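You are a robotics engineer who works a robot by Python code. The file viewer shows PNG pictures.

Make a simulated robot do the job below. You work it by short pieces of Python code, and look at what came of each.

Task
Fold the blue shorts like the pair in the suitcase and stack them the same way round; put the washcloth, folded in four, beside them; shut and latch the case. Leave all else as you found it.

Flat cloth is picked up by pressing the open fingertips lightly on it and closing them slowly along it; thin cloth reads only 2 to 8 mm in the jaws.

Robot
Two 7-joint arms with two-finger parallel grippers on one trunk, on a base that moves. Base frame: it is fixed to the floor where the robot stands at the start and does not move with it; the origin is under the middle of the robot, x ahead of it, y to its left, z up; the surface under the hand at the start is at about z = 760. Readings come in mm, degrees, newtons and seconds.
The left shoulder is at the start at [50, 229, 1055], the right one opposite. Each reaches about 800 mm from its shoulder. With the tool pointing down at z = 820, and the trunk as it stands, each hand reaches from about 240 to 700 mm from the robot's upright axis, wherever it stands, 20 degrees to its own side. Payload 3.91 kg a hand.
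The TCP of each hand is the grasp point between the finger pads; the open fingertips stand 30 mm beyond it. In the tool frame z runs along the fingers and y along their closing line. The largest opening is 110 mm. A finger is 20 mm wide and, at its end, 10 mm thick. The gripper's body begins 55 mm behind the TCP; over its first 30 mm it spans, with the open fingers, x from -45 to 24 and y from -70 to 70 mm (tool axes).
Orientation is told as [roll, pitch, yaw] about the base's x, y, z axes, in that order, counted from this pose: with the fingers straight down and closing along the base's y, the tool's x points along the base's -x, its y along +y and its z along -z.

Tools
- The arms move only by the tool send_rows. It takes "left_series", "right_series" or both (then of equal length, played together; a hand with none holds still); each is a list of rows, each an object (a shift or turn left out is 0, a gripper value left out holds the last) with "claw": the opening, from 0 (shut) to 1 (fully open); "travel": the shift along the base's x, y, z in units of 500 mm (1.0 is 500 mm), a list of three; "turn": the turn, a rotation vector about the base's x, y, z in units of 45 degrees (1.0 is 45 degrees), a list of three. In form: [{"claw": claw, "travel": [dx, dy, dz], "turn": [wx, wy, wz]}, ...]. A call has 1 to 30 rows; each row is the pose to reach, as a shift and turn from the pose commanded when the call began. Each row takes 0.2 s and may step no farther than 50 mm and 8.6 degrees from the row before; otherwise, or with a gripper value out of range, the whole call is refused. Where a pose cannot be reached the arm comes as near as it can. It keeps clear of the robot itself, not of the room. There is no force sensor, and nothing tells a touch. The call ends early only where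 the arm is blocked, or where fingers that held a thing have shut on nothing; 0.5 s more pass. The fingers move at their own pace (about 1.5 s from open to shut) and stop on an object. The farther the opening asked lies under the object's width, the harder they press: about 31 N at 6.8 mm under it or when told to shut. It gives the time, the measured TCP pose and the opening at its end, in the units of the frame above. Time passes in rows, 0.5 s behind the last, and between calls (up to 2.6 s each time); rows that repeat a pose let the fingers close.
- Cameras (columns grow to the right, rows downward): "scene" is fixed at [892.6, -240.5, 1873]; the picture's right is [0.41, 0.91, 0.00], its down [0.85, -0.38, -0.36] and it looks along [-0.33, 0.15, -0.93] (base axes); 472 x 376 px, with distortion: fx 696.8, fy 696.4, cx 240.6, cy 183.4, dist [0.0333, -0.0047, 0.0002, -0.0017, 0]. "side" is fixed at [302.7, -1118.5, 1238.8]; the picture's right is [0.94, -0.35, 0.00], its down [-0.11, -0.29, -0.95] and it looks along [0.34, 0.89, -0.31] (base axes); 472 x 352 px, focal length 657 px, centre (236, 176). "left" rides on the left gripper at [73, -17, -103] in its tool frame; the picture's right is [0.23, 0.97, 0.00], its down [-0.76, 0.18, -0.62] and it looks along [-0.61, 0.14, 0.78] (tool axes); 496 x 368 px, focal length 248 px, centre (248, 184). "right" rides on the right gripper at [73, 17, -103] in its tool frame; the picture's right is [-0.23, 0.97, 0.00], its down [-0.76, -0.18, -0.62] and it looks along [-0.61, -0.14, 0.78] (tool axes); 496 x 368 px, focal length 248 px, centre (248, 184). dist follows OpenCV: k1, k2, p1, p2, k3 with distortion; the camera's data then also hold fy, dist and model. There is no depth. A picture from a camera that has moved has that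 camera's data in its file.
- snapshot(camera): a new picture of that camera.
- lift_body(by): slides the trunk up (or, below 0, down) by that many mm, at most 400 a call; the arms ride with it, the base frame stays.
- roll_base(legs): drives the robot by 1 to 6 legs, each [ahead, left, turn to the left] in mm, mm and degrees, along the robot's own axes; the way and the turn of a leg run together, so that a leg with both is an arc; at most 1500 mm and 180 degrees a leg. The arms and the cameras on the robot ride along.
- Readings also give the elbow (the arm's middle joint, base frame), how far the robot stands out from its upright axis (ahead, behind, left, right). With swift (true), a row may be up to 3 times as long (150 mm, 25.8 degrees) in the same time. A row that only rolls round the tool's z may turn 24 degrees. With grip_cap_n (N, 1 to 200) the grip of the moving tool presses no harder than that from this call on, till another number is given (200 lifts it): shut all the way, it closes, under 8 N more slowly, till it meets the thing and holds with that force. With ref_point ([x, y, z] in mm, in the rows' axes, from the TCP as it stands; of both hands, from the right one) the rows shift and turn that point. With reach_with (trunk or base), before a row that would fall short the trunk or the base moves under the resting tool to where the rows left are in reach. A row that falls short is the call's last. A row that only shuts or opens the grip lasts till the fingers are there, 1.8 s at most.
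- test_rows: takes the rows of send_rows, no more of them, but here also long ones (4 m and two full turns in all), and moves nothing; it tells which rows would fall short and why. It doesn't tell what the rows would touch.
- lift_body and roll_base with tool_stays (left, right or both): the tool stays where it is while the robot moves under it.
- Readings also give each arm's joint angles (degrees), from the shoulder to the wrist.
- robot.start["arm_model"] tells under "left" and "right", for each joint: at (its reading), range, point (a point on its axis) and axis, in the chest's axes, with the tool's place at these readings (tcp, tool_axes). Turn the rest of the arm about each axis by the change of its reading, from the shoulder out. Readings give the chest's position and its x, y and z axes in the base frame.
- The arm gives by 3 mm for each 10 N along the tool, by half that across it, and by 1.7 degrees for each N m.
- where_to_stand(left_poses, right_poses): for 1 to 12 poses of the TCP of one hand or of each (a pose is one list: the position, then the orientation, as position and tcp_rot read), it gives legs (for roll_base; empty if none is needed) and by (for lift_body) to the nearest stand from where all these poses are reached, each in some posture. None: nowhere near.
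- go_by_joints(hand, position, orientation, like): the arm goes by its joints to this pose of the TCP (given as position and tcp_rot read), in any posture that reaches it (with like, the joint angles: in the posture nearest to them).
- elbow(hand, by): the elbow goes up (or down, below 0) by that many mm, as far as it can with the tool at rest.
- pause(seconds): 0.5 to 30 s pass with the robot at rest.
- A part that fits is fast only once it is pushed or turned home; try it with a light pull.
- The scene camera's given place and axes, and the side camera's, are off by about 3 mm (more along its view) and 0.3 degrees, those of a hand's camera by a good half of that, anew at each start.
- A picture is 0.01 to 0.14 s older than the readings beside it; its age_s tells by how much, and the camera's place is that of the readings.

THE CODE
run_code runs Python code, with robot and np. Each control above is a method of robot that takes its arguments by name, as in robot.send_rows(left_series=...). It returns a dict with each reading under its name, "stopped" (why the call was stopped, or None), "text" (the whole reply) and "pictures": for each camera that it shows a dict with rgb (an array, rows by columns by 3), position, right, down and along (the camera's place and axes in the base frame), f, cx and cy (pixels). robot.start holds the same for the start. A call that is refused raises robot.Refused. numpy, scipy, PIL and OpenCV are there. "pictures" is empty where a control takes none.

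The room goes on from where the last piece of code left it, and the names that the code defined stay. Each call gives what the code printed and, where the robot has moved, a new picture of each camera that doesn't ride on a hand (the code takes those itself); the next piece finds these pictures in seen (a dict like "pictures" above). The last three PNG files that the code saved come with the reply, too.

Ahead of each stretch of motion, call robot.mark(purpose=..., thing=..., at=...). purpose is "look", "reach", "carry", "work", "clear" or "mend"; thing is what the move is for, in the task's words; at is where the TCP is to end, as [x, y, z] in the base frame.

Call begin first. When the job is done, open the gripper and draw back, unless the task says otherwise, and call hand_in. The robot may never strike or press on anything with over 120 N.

Request:
begin()

```text
The code runs in /workdir/runs/start0.
time_s: 0.0
left_position: [471.4, 29.8, 1022.0]
left_tcp_rot: [-0.4, 0.2, 0.2]
left_gripper_width: 109.8
left_joint angles: [111.8, 15.7, -92.1, 80.4, -69.5, 96.9, -114.1]
left_elbow: [331.8, 293.8, 1168.1]
right_position: [367.1, -306.5, 923.8]
right_tcp_rot: [0.3, -0.1, -0.1]
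right_gripper_width: 109.8
right_joint angles: [96.5, 73.0, -85.4, 121.8, -82.5, 97.8, -130.6]
right_elbow: [158.9, -520.1, 1068.9]
trunk travel left (down, up): [-275.0, 228.0]
robot x, y, heading: [-3.5, -0.7, 0.1]
stands out: [520.0, 300.0, 350.0, 580.0]
chest position: [0.1, 0.1, 1055.3]
chest axes: [[1.0, 0.0, 0.0], [0.0, 1.0, 0.0], [0.0, 0.0, 1.0]]
at 0 s; pictures: scene, side
```

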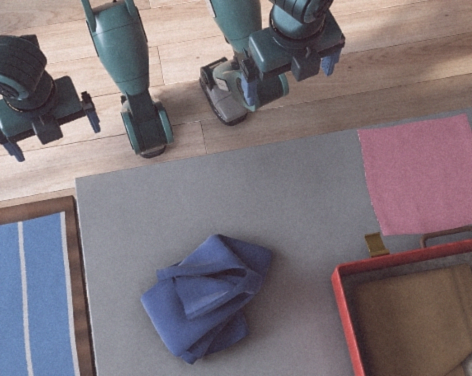

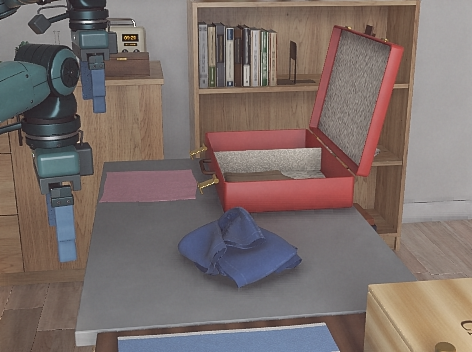

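```python
import numpy as np, cv2, json
from PIL import Image
print(robot.start.keys())
print(robot.start['text'])
P={}
for c in ['scene','side','left','right']:
    r=robot.snapshot(camera=c)
    P[c]=r['pictures'][c]
    print(c,{k:v for k,v in P[c].items() if k!='rgb'})
def up(p,name,s=2.5):
    im=Image.fromarray(p['rgb']); im=im.resize((int(im.width*s),int(im.height*s)),Image.LANCZOS); im.save(name)
up(P['left'],'l.png',2);up(P['right'],'r.png',2);up(P['scene'],'s.png');up(P['side'],'d.png')
print(robot.start['arm_model'])
```

```text
dict_keys(['stopped', 'text', 'time_s', 'left_position', 'left_tcp_rot', 'left_gripper_width', 'left_joint angles', 'left_elbow', 'right_position', 'right_tcp_rot', 'right_gripper_width', 'right_joint angles', 'right_elbow', 'trunk travel left (down, up)', 'robot x, y, heading', 'stands out', 'chest position', 'chest axes', 'pictures', 'arm_model'])
time_s: 0.0
left_position: [471.4, 29.8, 1022.0]
left_tcp_rot: [-0.4, 0.2, 0.2]
left_gripper_width: 109.8
left_joint angles: [111.8, 15.7, -92.1, 80.4, -69.5, 96.9, -114.1]
left_elbow: [331.8, 293.8, 1168.1]
right_position: [367.1, -306.5, 923.8]
right_tcp_rot: [0.3, -0.1, -0.1]
right_gripper_width: 109.8
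right_joint angles: [96.5, 73.0, -85.4, 121.8, -82.5, 97.8, -130.6]
right_elbow: [158.9, -520.1, 1068.9]
trunk travel left (down, up): [-275.0, 228.0]
robot x, y, heading: [-3.5, -0.7, 0.1]
stands out: [520.0, 300.0, 350.0, 580.0]
chest position: [0.1, 0.1, 1055.3]
chest axes: [[1.0, 0.0, 0.0], [0.0, 1.0, 0.0], [0.0, 0.0, 1.0]]
scene {'position': array([ 892.6, -240.5, 1873. ]), 'right': array([0.4062, 0.9138, 0.    ]), 'down': array([ 0.8519, -0.3787, -0.3618]), 'along': array([-0.3306,  0.147 , -0.9323]), 'f': 696.8, 'cx': 240.6, 'cy': 183.4, 'fy': 696.4, 'dist': array([ 0.0333, -0.0047,  0.0002, -0.0017,  0.    ]), 'model': 'radial', 'age_s': 0.028}
side {'position': array([  302.7, -1118.5,  1238.8]), 'right': array([ 0.9354, -0.3536,  0.    ]), 'down': array([-0.11  , -0.291 , -0.9504]), 'along': array([ 0.3361,  0.889 , -0.3111]), 'f': 656.8, 'cx': 236.0, 'cy': 176.0, 'age_s': 0.033}
left {'position': array([ 399.2,   13.3, 1124.9]), 'right': array([-0.231 ,  0.973 , -0.0045]), 'down': array([0.7638, 0.1841, 0.6187]), 'along': array([ 0.6028,  0.1395, -0.7856]), 'f': 248.4, 'cx': 248.0, 'cy': 184.0, 'age_s': 0.023}
right {'position': array([ 294.1, -289.9, 1027.6]), 'right': array([0.2278, 0.9737, 0.0069]), 'down': array([ 0.7612, -0.1825,  0.6223]), 'along': array([ 0.6071, -0.1365, -0.7828]), 'f': 248.4, 'cx': 248.0, 'cy': 184.0, 'age_s': 0.047}
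{'left': {'at': [111.83, 15.71, -92.07, 80.42, -69.52, 96.94, -114.14], 'range': [[-66.0, 170.0], [-23.0, 147.0], [-147.0, 147.0], [2.0, 144.0], [-164.0, 164.0], [-115.0, 115.0], [-172.0, 172.0]], 'point': [[50.0, 164.6, 0.0], [50.0, 229.0, 0.0], [133.1, 254.2, 33.3], [332.3, 293.7, 112.3], [388.4, 215.5, 131.2], [472.0, 31.2, 156.9], [471.8, 30.8, 101.9]], 'axis': [[0.0, -1.0, 0.0], [-0.3719, 0.0, 0.9283], [-0.8936, -0.2708, -0.358], [0.3625, 0.0348, -0.9313], [-0.4097, 0.9035, -0.1257], [0.911, 0.4123, -0.0057], [0.0031, 0.0068, 1.0]], 'slides': [False, False, False, False, False, False, False], 'tcp': [471.4, 29.9, -33.1], 'tool_axes': [[-1.0, -0.0038, 0.0032], [-0.0038, 1.0, -0.0068], [-0.0031, -0.0068, -1.0]]}, 'right': {'at': [96.46, 73.04, -85.44, 121.81, -82.54, 97.79, -130.55], 'range': [[-66.0, 170.0], [-23.0, 147.0], [-147.0, 147.0], [2.0, 144.0], [-164.0, 164.0], [-115.0, 115.0], [-172.0, 172.0]], 'point': [[50.0, -164.6, 0.0], [50.0, -229.0, 0.0], [77.0, -318.0, 3.1], [158.6, -519.7, 13.9], [235.3, -460.8, 30.0], [366.9, -307.5, 58.7], [367.0, -307.2, 3.7]], 'axis': [[0.0, -1.0, 0.0], [0.1126, 0.0, -0.9936], [0.2899, -0.9565, 0.0328], [-0.1878, -0.0232, 0.9819], [0.6447, 0.7513, 0.141], [-0.7591, 0.6509, 0.0024], [0.0017, 0.0057, -1.0]], 'slides': [False, False, False, False, False, False, False], 'tcp': [367.2, -306.4, -131.3], 'tool_axes': [[-1.0, 0.001, -0.0017], [0.001, 1.0, 0.0057], [0.0017, 0.0057, -1.0]]}}
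at 0 s; pictures: r.png, s.png, d.png
```

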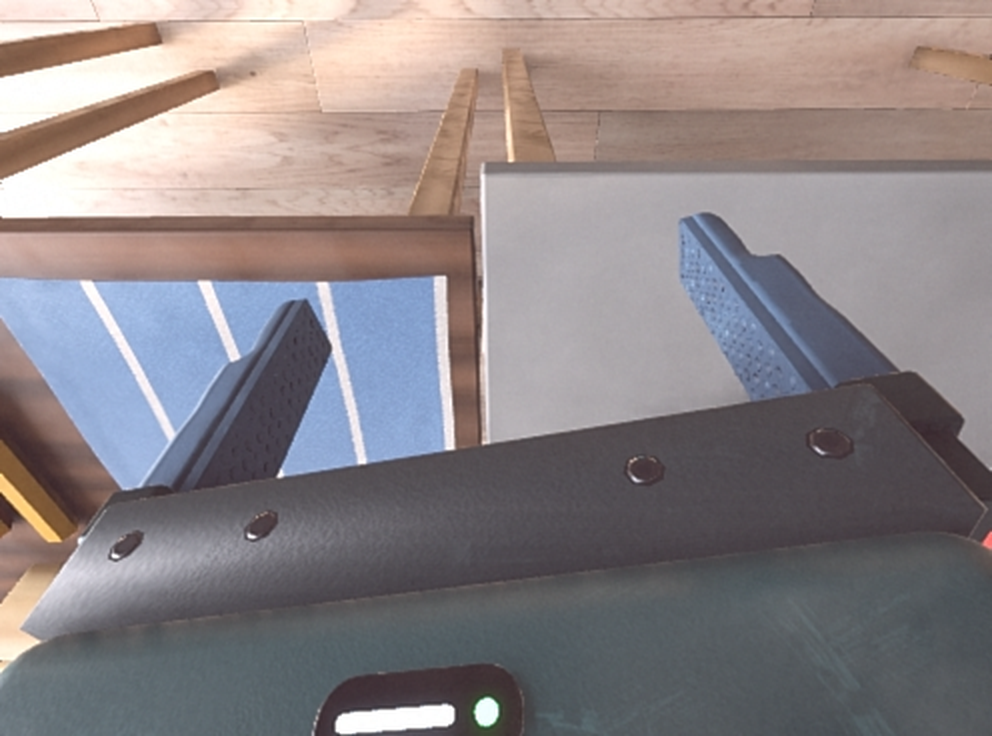

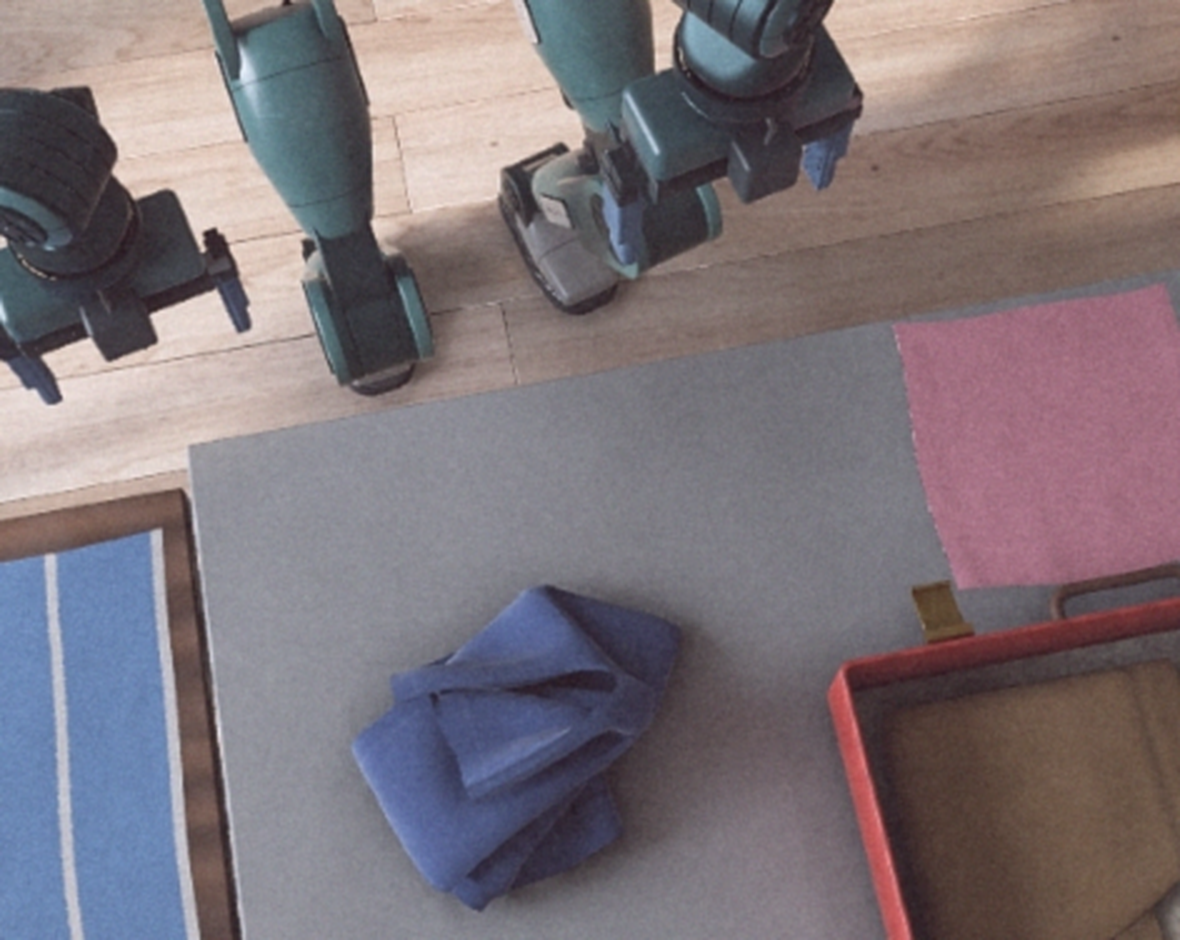

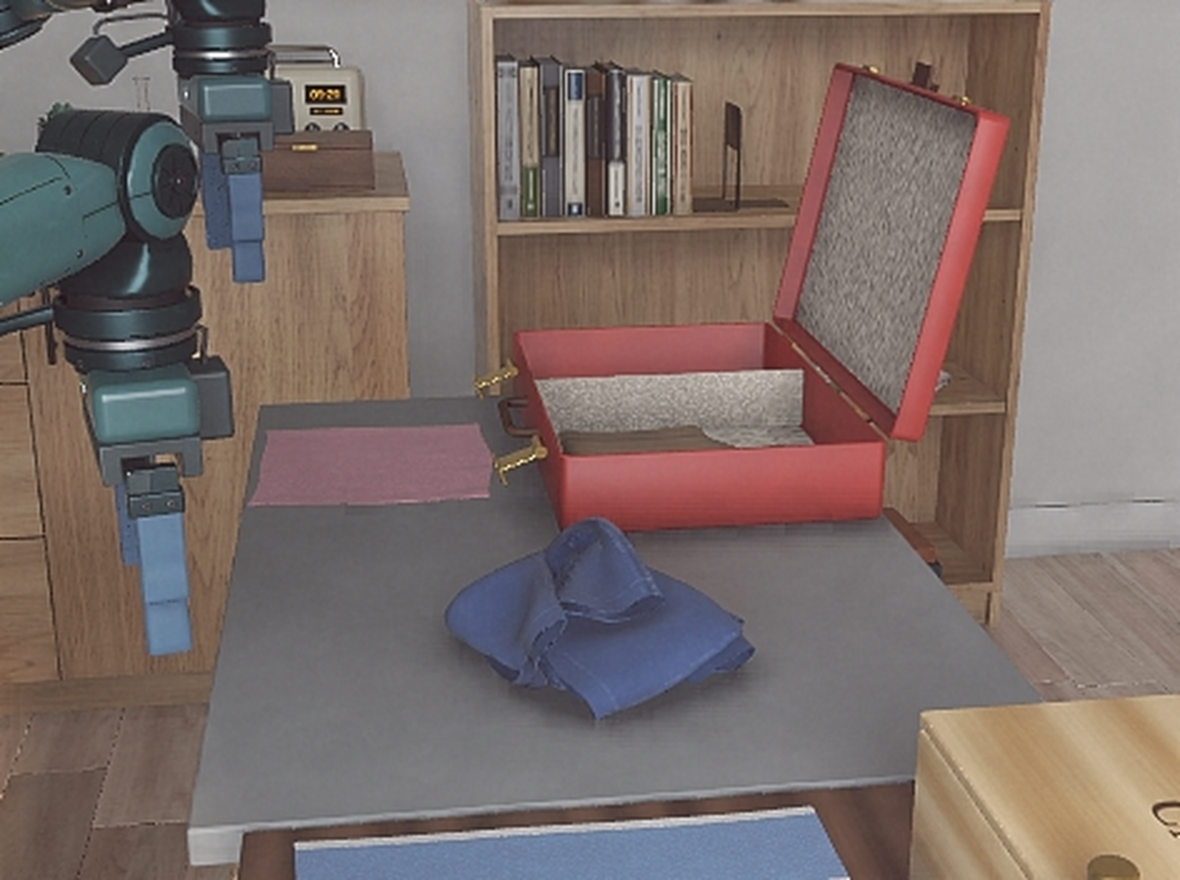

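View /workdir/runs/start0/l.png

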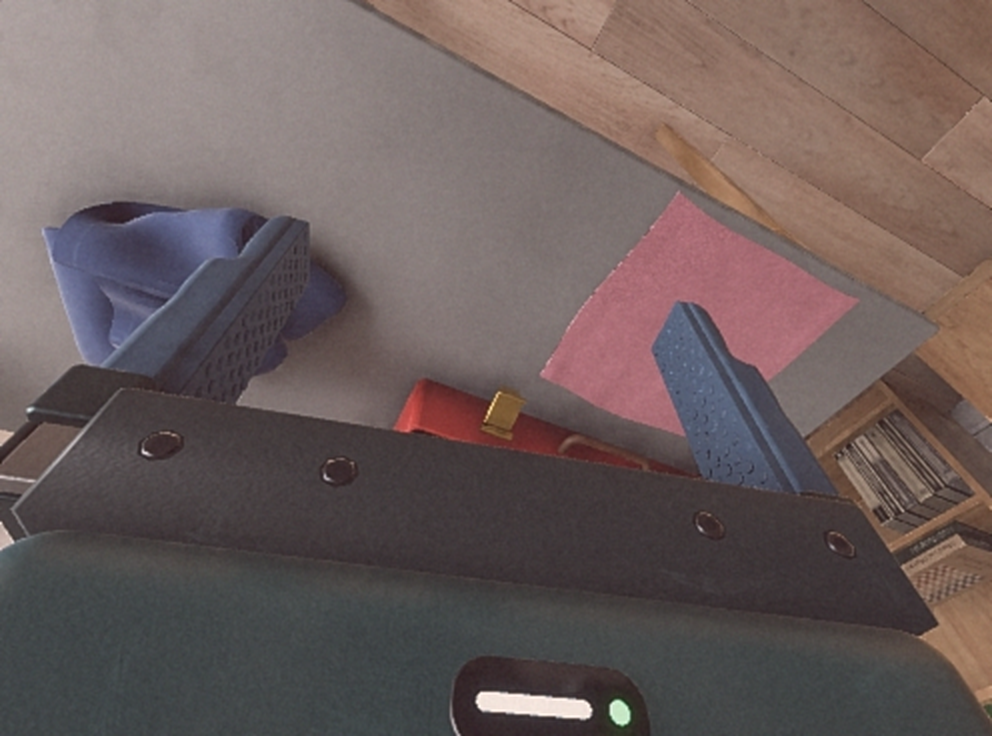

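```python
def ray(p,u,v):
    fx=p['f']; fy=p.get('fy',fx)
    if 'dist' in p and p['dist'] is not None:
        K=np.array([[fx,0,p['cx']],[0,fy,p['cy']],[0,0,1.]])
        x,y=cv2.undistortPoints(np.array([[[u,v]]],float),K,np.array(p['dist'],float))[0,0]
    else:
        x=(u-p['cx'])/fx; y=(v-p['cy'])/fy
    d=np.array(p['along'])+x*np.array(p['right'])+y*np.array(p['down'])
    return np.array(p['position'],float), d/np.linalg.norm(d)
def onz(p,u,v,z=760):
    o,d=ray(p,u,v); return o+d*(z-o[2])/d[2]
def proj(p,X):
    X=np.asarray(X,float); D=X-np.array(p['position'])
    zc=D@np.array(p['along']); x=(D@np.array(p['right']))/zc; y=(D@np.array(p['down']))/zc
    if 'dist' in p and p['dist'] is not None:
        k1,k2,p1,p2,k3=p['dist']; r2=x*x+y*y; rad=1+k1*r2+k2*r2**2+k3*r2**3
        x,y=x*rad+2*p1*x*y+p2*(r2+2*x*x), y*rad+p1*(r2+2*y*y)+2*p2*x*y
    u=p['f']*x+p['cx']; v=p.get('fy',p['f'])*y+p['cy']
    u=np.where(zc>1,u,-1e4); v=np.where(zc>1,v,-1e4)
    return np.stack([u,v],-1)
def tri(*obs):
    A=np.zeros((3,3)); b=np.zeros(3); R=[]
    for p,u,v in obs:
        o,d=ray(p,u,v); M=np.eye(3)-np.outer(d,d); A+=M; b+=M@o; R.append((o,M))
    X=np.linalg.solve(A,b)
    return X.round(1),[round(float(np.linalg.norm(M@(X-o))),1) for o,M in R]
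def ortho(p,name=None,z=760,xr=(300,1150),yr=(-600,700),s=1.0,grid=100,gain=1.0):
    # up = +x, left = +y
    xs=np.arange(xr[1],xr[0],-1/s); ys=np.arange(yr[1],yr[0],-1/s)
    Y,X=np.meshgrid(ys,xs)
    uv=proj(p,np.stack([X,Y,np.full_like(X,z)],-1)).astype(np.float32)
    im=cv2.remap(p['rgb'],uv[...,0],uv[...,1],cv2.INTER_CUBIC)
    if gain!=1: im=np.clip(255*(im/255.)**(1/gain),0,255).astype(np.uint8)
    im=np.ascontiguousarray(im)
    if grid:
        ov=im.copy()
        for x in range(int(np.ceil(xr[0]/grid)*grid),int(xr[1]),grid):
            r=int((xr[1]-x)*s); cv2.line(ov,(0,r),(im.shape[1],r),(255,255,0),1); cv2.putText(im,str(x),(2,r-2),0,0.45,(255,255,0),1); cv2.putText(ov,str(x),(2,r-2),0,0.45,(255,255,0),1)
        for y in range(int(np.ceil(yr[0]/grid)*grid),int(yr[1]),grid):
            c=int((yr[1]-y)*s); cv2.line(ov,(c,0),(c,im.shape[0]),(255,255,0),1); cv2.putText(im,str(y),(c+2,12),0,0.45,(255,255,0),1); cv2.putText(ov,str(y),(c+2,12),0,0.45,(255,255,0),1)
        im=cv2.addWeighted(im,0.7,ov,0.3,0)
    if name: Image.fromarray(im).save(name)
    return im
def crop(p,name,box,s=6,gain=1.0):
    a=p['rgb']
    if gain!=1: a=np.clip(255*(a/255.)**(1/gain),0,255).astype(np.uint8)
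    im=Image.fromarray(a).crop(box); im=im.resize((im.width*s,im.height*s),Image.BICUBIC); im.save(name)
def avg(cam,n=6):
    ps=[robot.snapshot(camera=cam)['pictures'][cam] for i in range(n)]
    p=dict(ps[-1]); p['rgb']=np.mean([q['rgb'].astype(float) for q in ps],0).round().astype(np.uint8); return p
S0=avg('scene',8); D0=avg('side',8); L0=avg('left',4); R0=avg('right',4)
ortho(S0,'o1.png',gain=1.3); ortho(L0,'o2.png',gain=1.2); ortho(D0,'o3.png')
```

```text
at 0 s; pictures: o1.png, o2.png, o3.png
```

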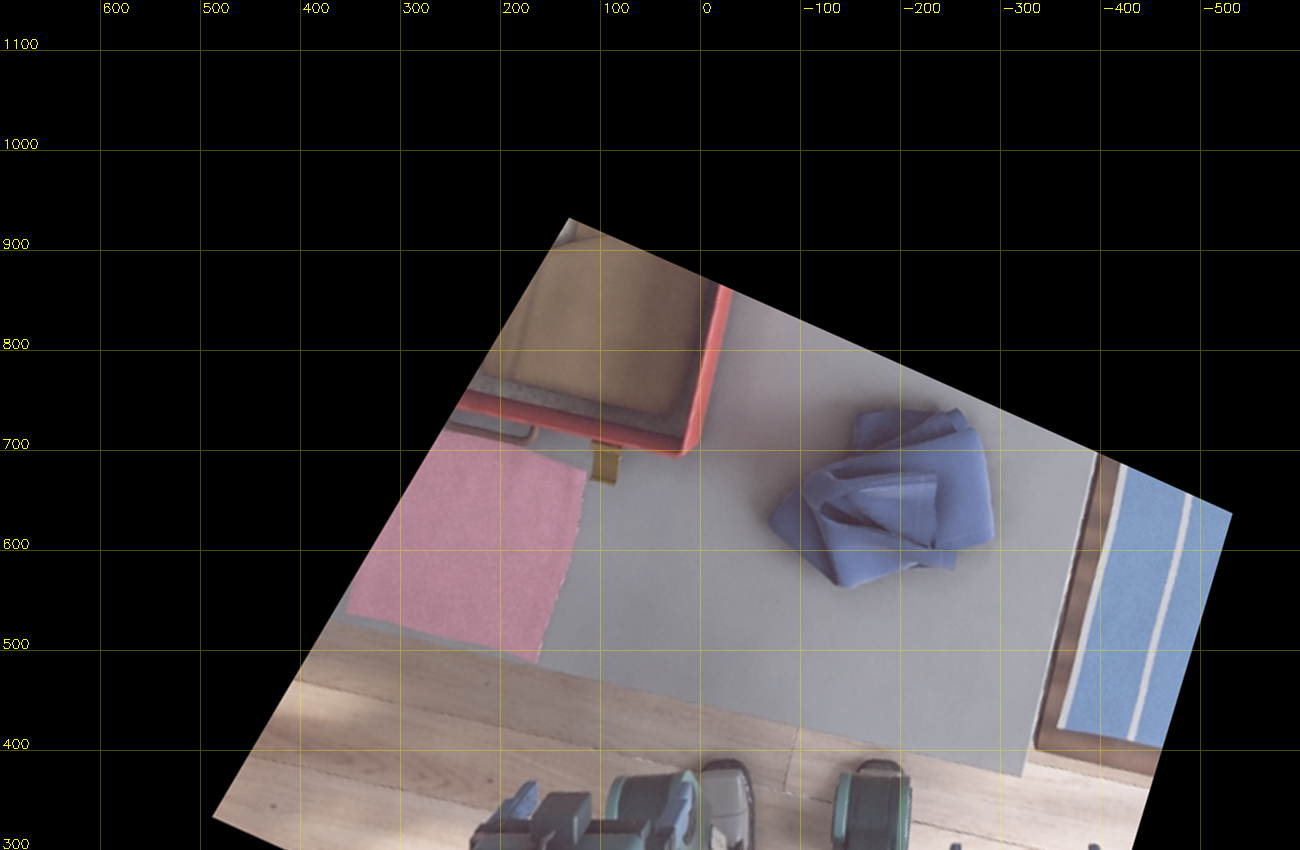

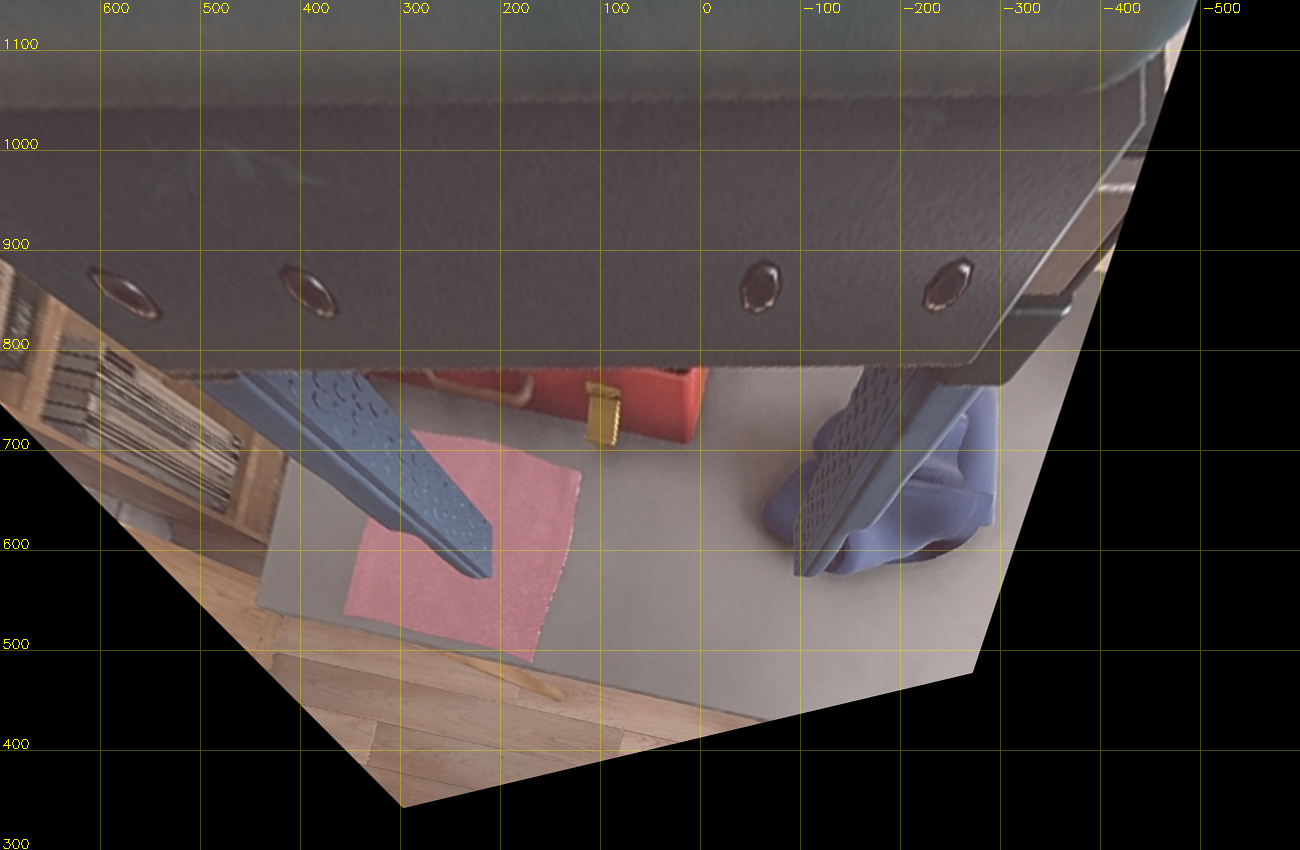

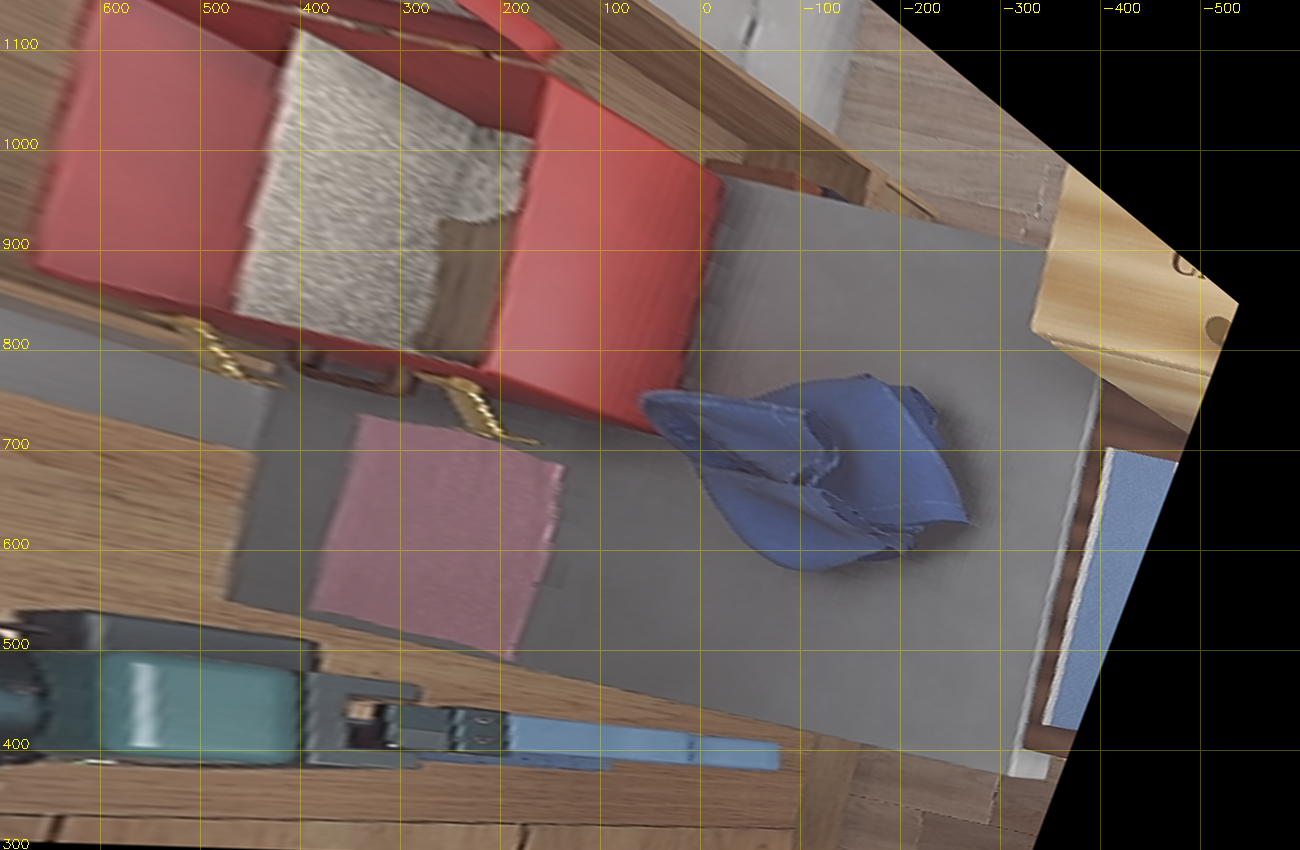

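```python
crop(S0,'c1.png',(125,220,290,376),7,1.4); crop(D0,'c2.png',(165,195,315,300),8,1.3); crop(D0,'c3.png',(180,15,415,220),5,1.2)
```

```text
at 0 s; pictures: c1.png, c2.png, c3.png
```

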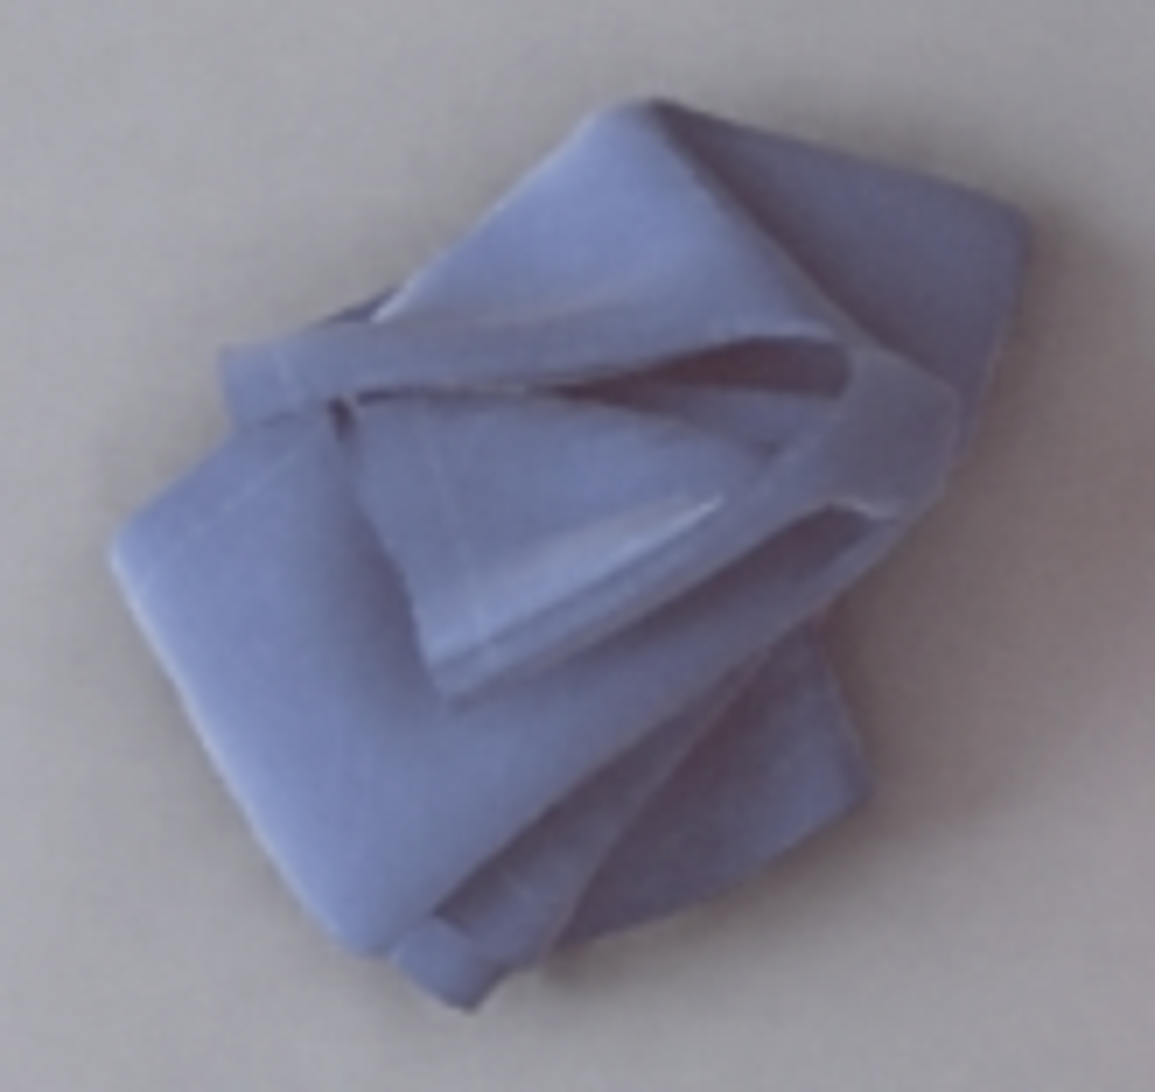

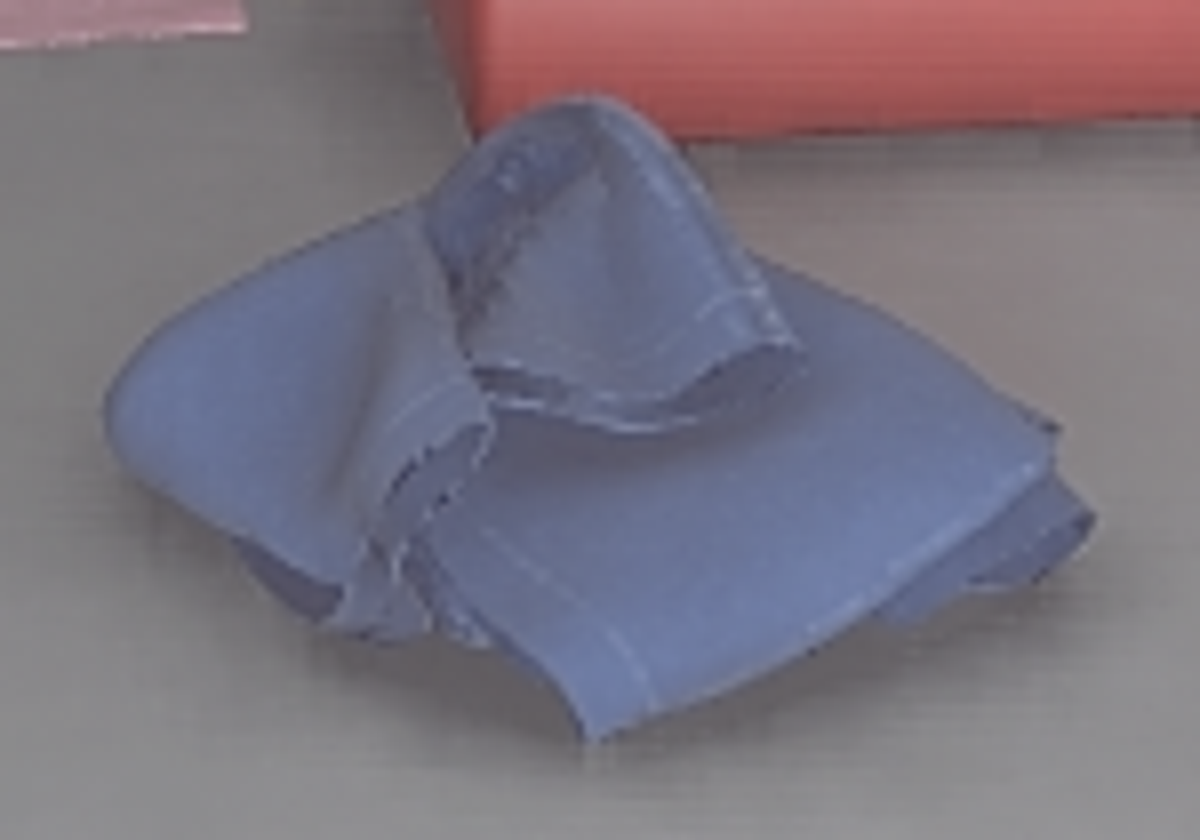

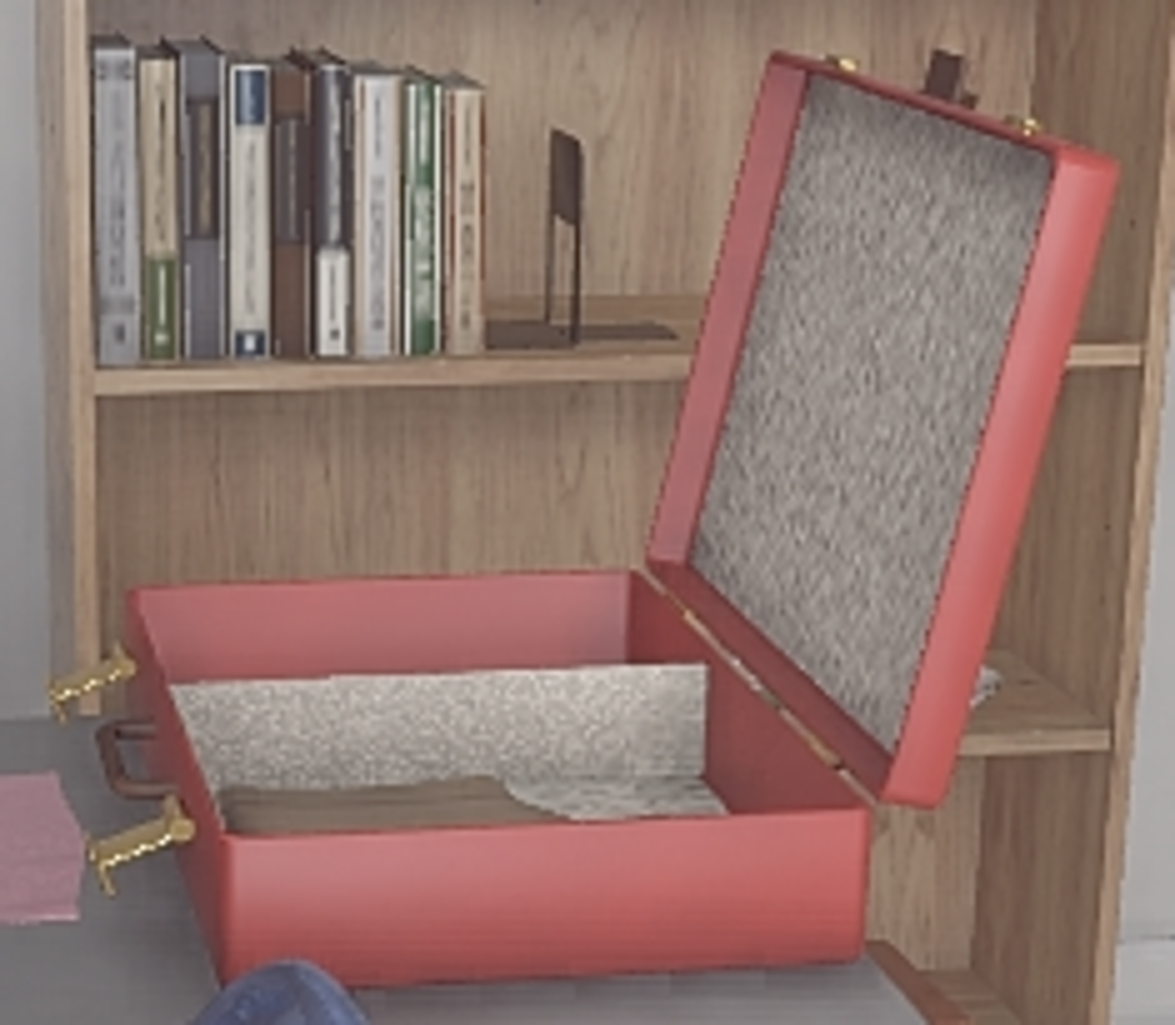

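```python
crop(S0,'c1.png',(320,220,472,376),7,1.8); crop(L0,'c2.png',(10,85,190,200),7,1.3); crop(L0,'c3.png',(185,170,365,250),7,1.2)
```

```text
at 0 s; pictures: c1.png, c2.png, c3.png
```

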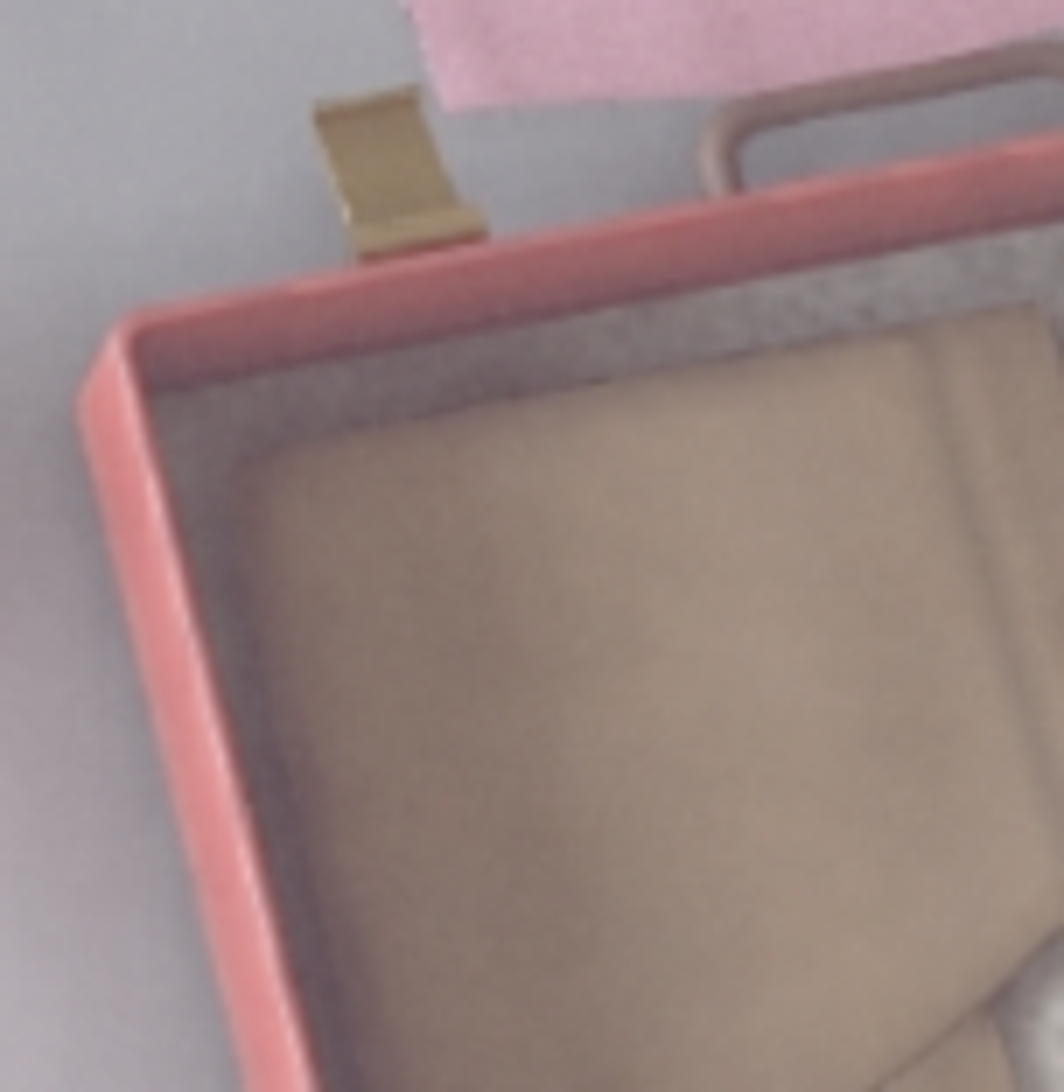

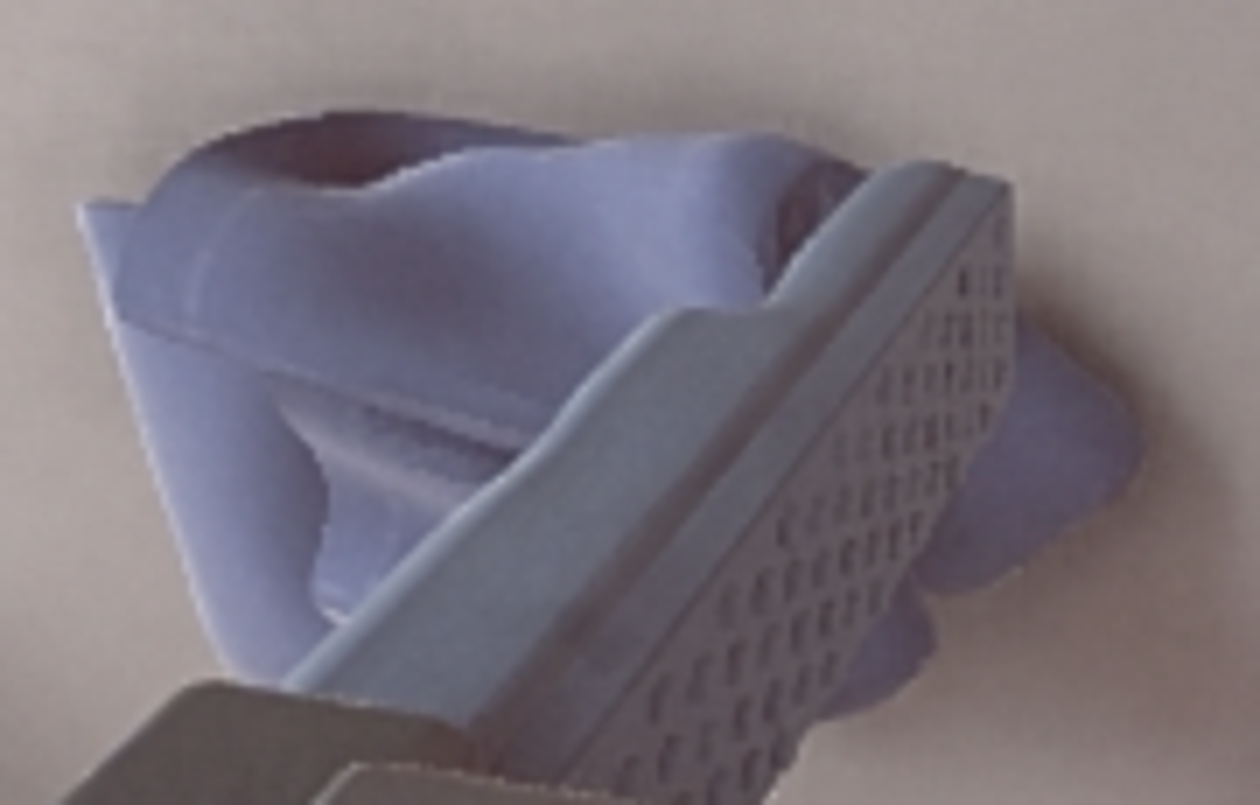

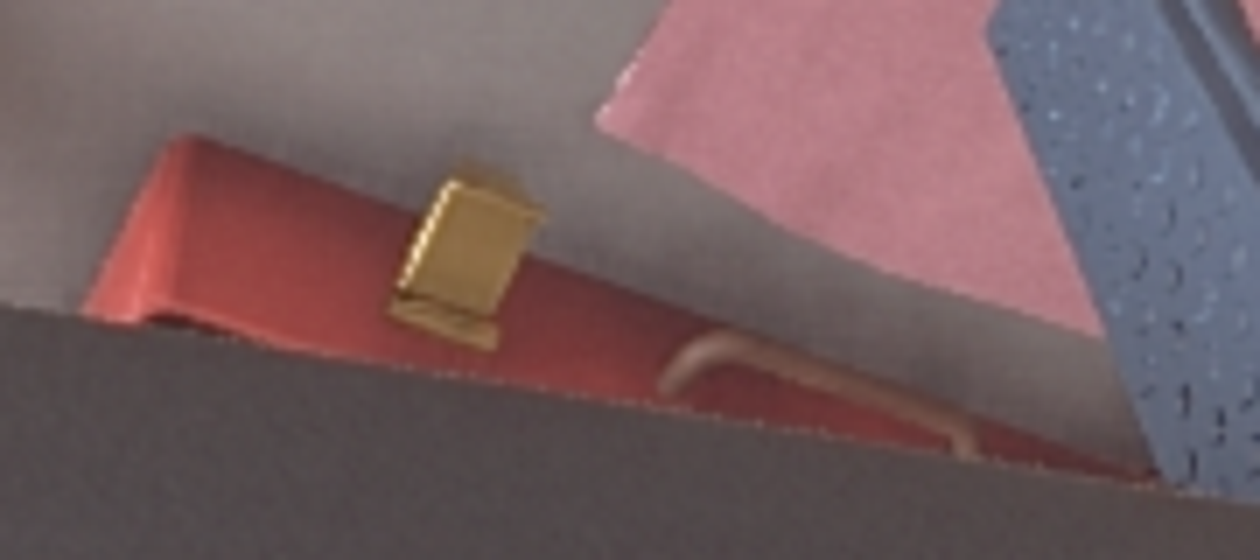

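```python
# washcloth corners
sc={'nr':(893/2.5,324/2.5),'fr':(320+447/7,220+108/7),'nl':(1163/2.5,283/2.5)}
sd={'nr':(249/2.5,505/2.5),'fr':(180+78/5,15+918/5),'nl':(268/2.5,431/2.5)}
lf={'nr':(680/2,192/2),'fr':(185+597/7,170+122/7),'nl':(858/2,300/2)}
for k in sc:
    a=np.array(sc[k])-.5;b=np.array(sd[k])-.5;c=np.array(lf[k])-.5
    print(k,tri((S0,*a),(D0,*b)),tri((S0,*a),(L0,*c)),tri((D0,*b),(L0,*c)))
print('table corner',tri((S0,189/2.5-.5,446/2.5-.5),(D0,189/2.5-.5,829/2.5-.5)),tri((S0,189/2.5-.5,446/2.5-.5),(R0,484/2-.5,170/2-.5)))
print('case top corner',tri((S0,320+125/7-.5,220+322/7-.5),(D0,180+228/5-.5,15+836/5-.5),(L0,185+150/7-.5,170+315/7-.5)))
print('case bot corner',tri((S0,320+80/7-.5,220+400/7-.5),(D0,180+222/5-.5,15+985/5-.5),(L0,185+182/7-.5,170+135/7-.5)))
for z in (835,840,845):
  print(z,[onz(D0,180+u/5-.5,15+v/5-.5,z).round() for u,v in [(228,836),(870,806),(636,570),(130,590)]])
```

```text
nr (array([488.6, 161.6, 769.6]), [2.0, 2.0]) (array([487.5, 166. , 762.6]), [2.6, 2.6]) (array([486.8, 166.1, 768.8]), [0.7, 0.7])
fr (array([678.8, 112.5, 769.5]), [1.6, 1.6]) (array([677.9, 118.1, 757.2]), [2.3, 2.3]) (array([676.3, 118.5, 765.8]), [3.4, 3.4])
nl (array([538. , 349.4, 771.3]), [2.2, 2.2]) (array([536.4, 354.7, 760.4]), [0.6, 0.6]) (array([533.2, 343.2, 773.8]), [1.9, 1.9])
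table corner (array([ 375.1, -319.2,  766.2]), [1.2, 1.2]) (array([ 372. , -316.8,  756.3]), [3.5, 3.5])
case top corner (array([706. ,   8.7, 832.4]), [4.5, 2.9, 4.1])
case bot corner (array([704.3,   7.5, 769.6]), [7.2, 4.9, 5.7])
835 [array([707.,  10., 835.]), array([957., -45., 835.]), array([1044.,  334.,  835.]), array([791., 386., 835.])]
840 [array([702.,  -4., 840.]), array([949., -58., 840.]), array([1035.,  316.,  840.]), array([785., 368., 840.])]
845 [array([697., -18., 845.]), array([941., -72., 845.]), array([1025.,  298.,  845.]), array([779., 349., 845.])]
at 0 s; pictures: none, as the robot has not moved
```

```python
from scipy.spatial.transform import Rotation as Rot, Slerp
from scipy.interpolate import PchipInterpolator
TH=np.radians(-12.5)
A_=np.array([np.cos(TH),np.sin(TH),0]); L_=np.array([-np.sin(TH),np.cos(TH),0]); Z_=np.array([0,0,1.])
MT=np.stack([A_,L_,Z_],1)  # table -> base
def B(p): return MT@np.asarray(p,float)
def T(p): return MT.T@np.asarray(p,float)
R00=np.diag([-1.,1,-1])
def rpy2R(r): return Rot.from_euler('xyz',r,degrees=True).as_matrix()@R00
def R2rpy(R): return Rot.from_matrix(R@R00.T).as_euler('xyz',degrees=True)
def RT(yaw=0,pitch=0,roll=0):  # orientation given in table axes -> base matrix ; pitch<0 points the fingers ahead
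    return MT@Rot.from_euler('xyz',[roll,pitch,yaw],degrees=True).as_matrix()@R00
cmd={}; last=robot.start
def sync(r,hands=('left','right')):
    for h in hands:
        g=cmd[h][2] if h in cmd else 1.0
        cmd[h]=[np.array(r[h+'_position'],float),rpy2R(r[h+'_tcp_rot']),g]
sync(robot.start)
def show(r):
    global last; last=r
    s='t=%.1f stop=%s base=%s (T %s) chestz=%.0f'%(r['time_s'],r['stopped'],r['robot x, y, heading'],T([*r['robot x, y, heading'][:2],0])[:2].round(),r['chest position'][2])
    for h in ('left','right'):
        R=MT.T@rpy2R(r[h+'_tcp_rot'])
        s+='\n %s T=%s err=%s rpyT=%s w=%.1f q=%s elbT=%s'%(h,T(r[h+'_position']).round(1),T(np.array(r[h+'_position'])-cmd[h][0]).round(1),R2rpy(R).round(1),r[h+'_gripper_width'],np.round(r[h+'_joint angles']).astype(int).tolist(),T(r[h+'_elbow']).round())
    print(s)
def orthoT(p,name=None,z=763,ur=(400,1000),vr=(-300,600),s=1.4,grid=50,gain=1.0):
    q=dict(p)
    for k in ('position','right','down','along'): q[k]=T(p[k])
    return ortho(q,name,z,ur,vr,s,grid,gain)
def onT(p,u,v,z=763): return T(onz(p,u,v,z)).round(1)
def triT(*o):
    X,e=tri(*o); return T(X).round(1),e
def prT(p,X): return proj(p,B(X)).round(1)
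def roll_to(u,v,head=-12.5,**kw):
    x,y,h=last['robot x, y, heading']; tgt=B([u,v,0])[:2]; d=tgt-np.array([x,y]); th=np.radians(head-h)
    ang=np.radians(h)+th/2; c,s=np.cos(ang),np.sin(ang); k=np.sinc(th/2/np.pi)
    leg=[float((c*d[0]+s*d[1])/k),float((-s*d[0]+c*d[1])/k),float(np.degrees(th))]
    r=robot.roll_base(legs=[leg],**kw); sync(r); show(r); return r
print('box corner',[onT(D0,368,285,z) for z in (800,850,880,900)])
robot.mark(purpose='reach',thing='blue shorts',at=B([686,30,1022]).round().tolist())
r=roll_to(215,0)
print(r['text'])
L1=avg('left',4); R1=avg('right',4); up(L1,'l.png',2); up(R1,'r.png',2)
```

```text
box corner [array([ 843.9, -220.7,  800. ]), array([ 809. , -312.5,  850. ]), array([ 788.1, -367.6,  880. ]), array([ 774.1, -404.3,  900. ])]
t=6.1 stop=stopped in leg 1: the robot was blocked (the scanner: something stands in the base's way); the commanded pose is now the measured one base=[205.4, -45.1, -12.2] (T [210.   0.]) chestz=1055
 left T=[ 679.1   36.2 1022.2] err=[0. 0. 0.] rpyT=[-0.4  0.2  0.7] w=109.8 q=[112, 16, -92, 80, -70, 97, -114] elbT=[ 538.  299. 1168.]
 right T=[ 577.6 -301.1  923.9] err=[0. 0. 0.] rpyT=[ 0.3 -0.1  0.4] w=109.8 q=[96, 73, -85, 122, -82, 98, -131] elbT=[ 371. -516. 1069.]
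time_s: 6.1
left_position: [670.8, -111.6, 1022.2]
left_tcp_rot: [-0.4, 0.2, -11.8]
left_gripper_width: 109.8
left_joint angles: [111.8, 15.7, -92.1, 80.4, -69.5, 96.9, -114.1]
left_elbow: [590.0, 175.1, 1167.8]
right_position: [498.7, -419.0, 923.9]
right_tcp_rot: [0.3, -0.1, -12.1]
right_gripper_width: 109.8
right_joint angles: [96.5, 73.0, -85.4, 121.8, -82.5, 97.8, -130.6]
right_elbow: [250.1, -584.0, 1069.0]
trunk travel left (down, up): [-275.0, 228.0]
robot x, y, heading: [205.4, -45.1, -12.2]
stands out: [520.0, 300.0, 350.0, 580.0]
chest position: [203.9, -42.7, 1055.3]
chest axes: [[0.978, -0.2088, 0.0], [0.2088, 0.978, 0.0], [0.0, 0.0, 1.0]]
stopped in leg 1: the robot was blocked (the scanner: something stands in the base's way); the commanded pose is now the measured one
at 6 s; pictures: scene, side, l.png, r.png
```

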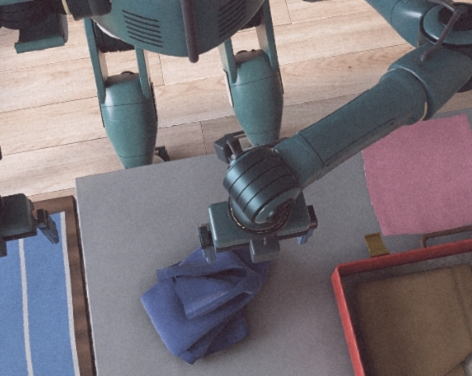

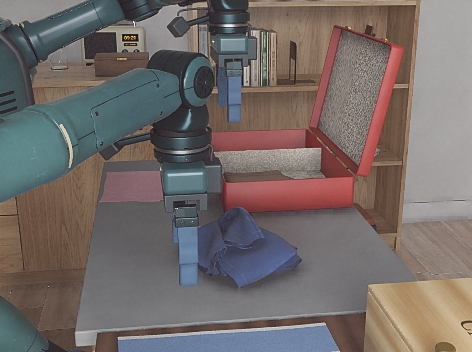

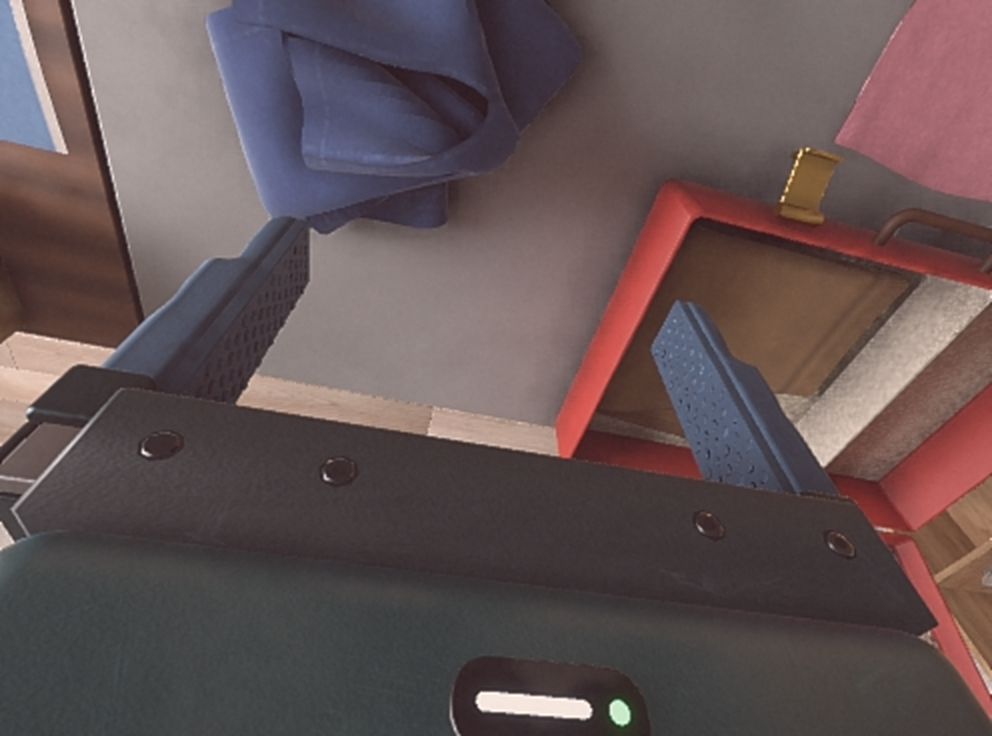

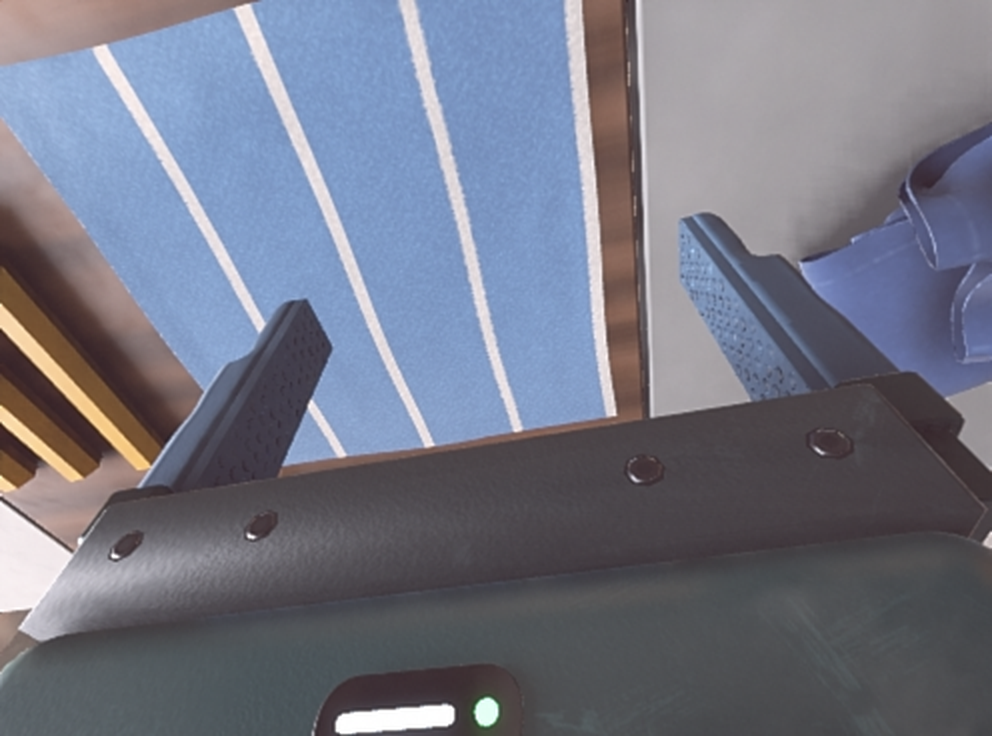

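```python
L1=avg('left',10); R1=avg('right',8)
crop(L1,'c1.png',(90,0,300,125),6,1.4); crop(L1,'c2.png',(280,70,496,250),6,1.5); crop(R1,'c3.png',(380,50,496,210),7,1.1)
```

```text
at 6 s; pictures: c1.png, c2.png, c3.png
```

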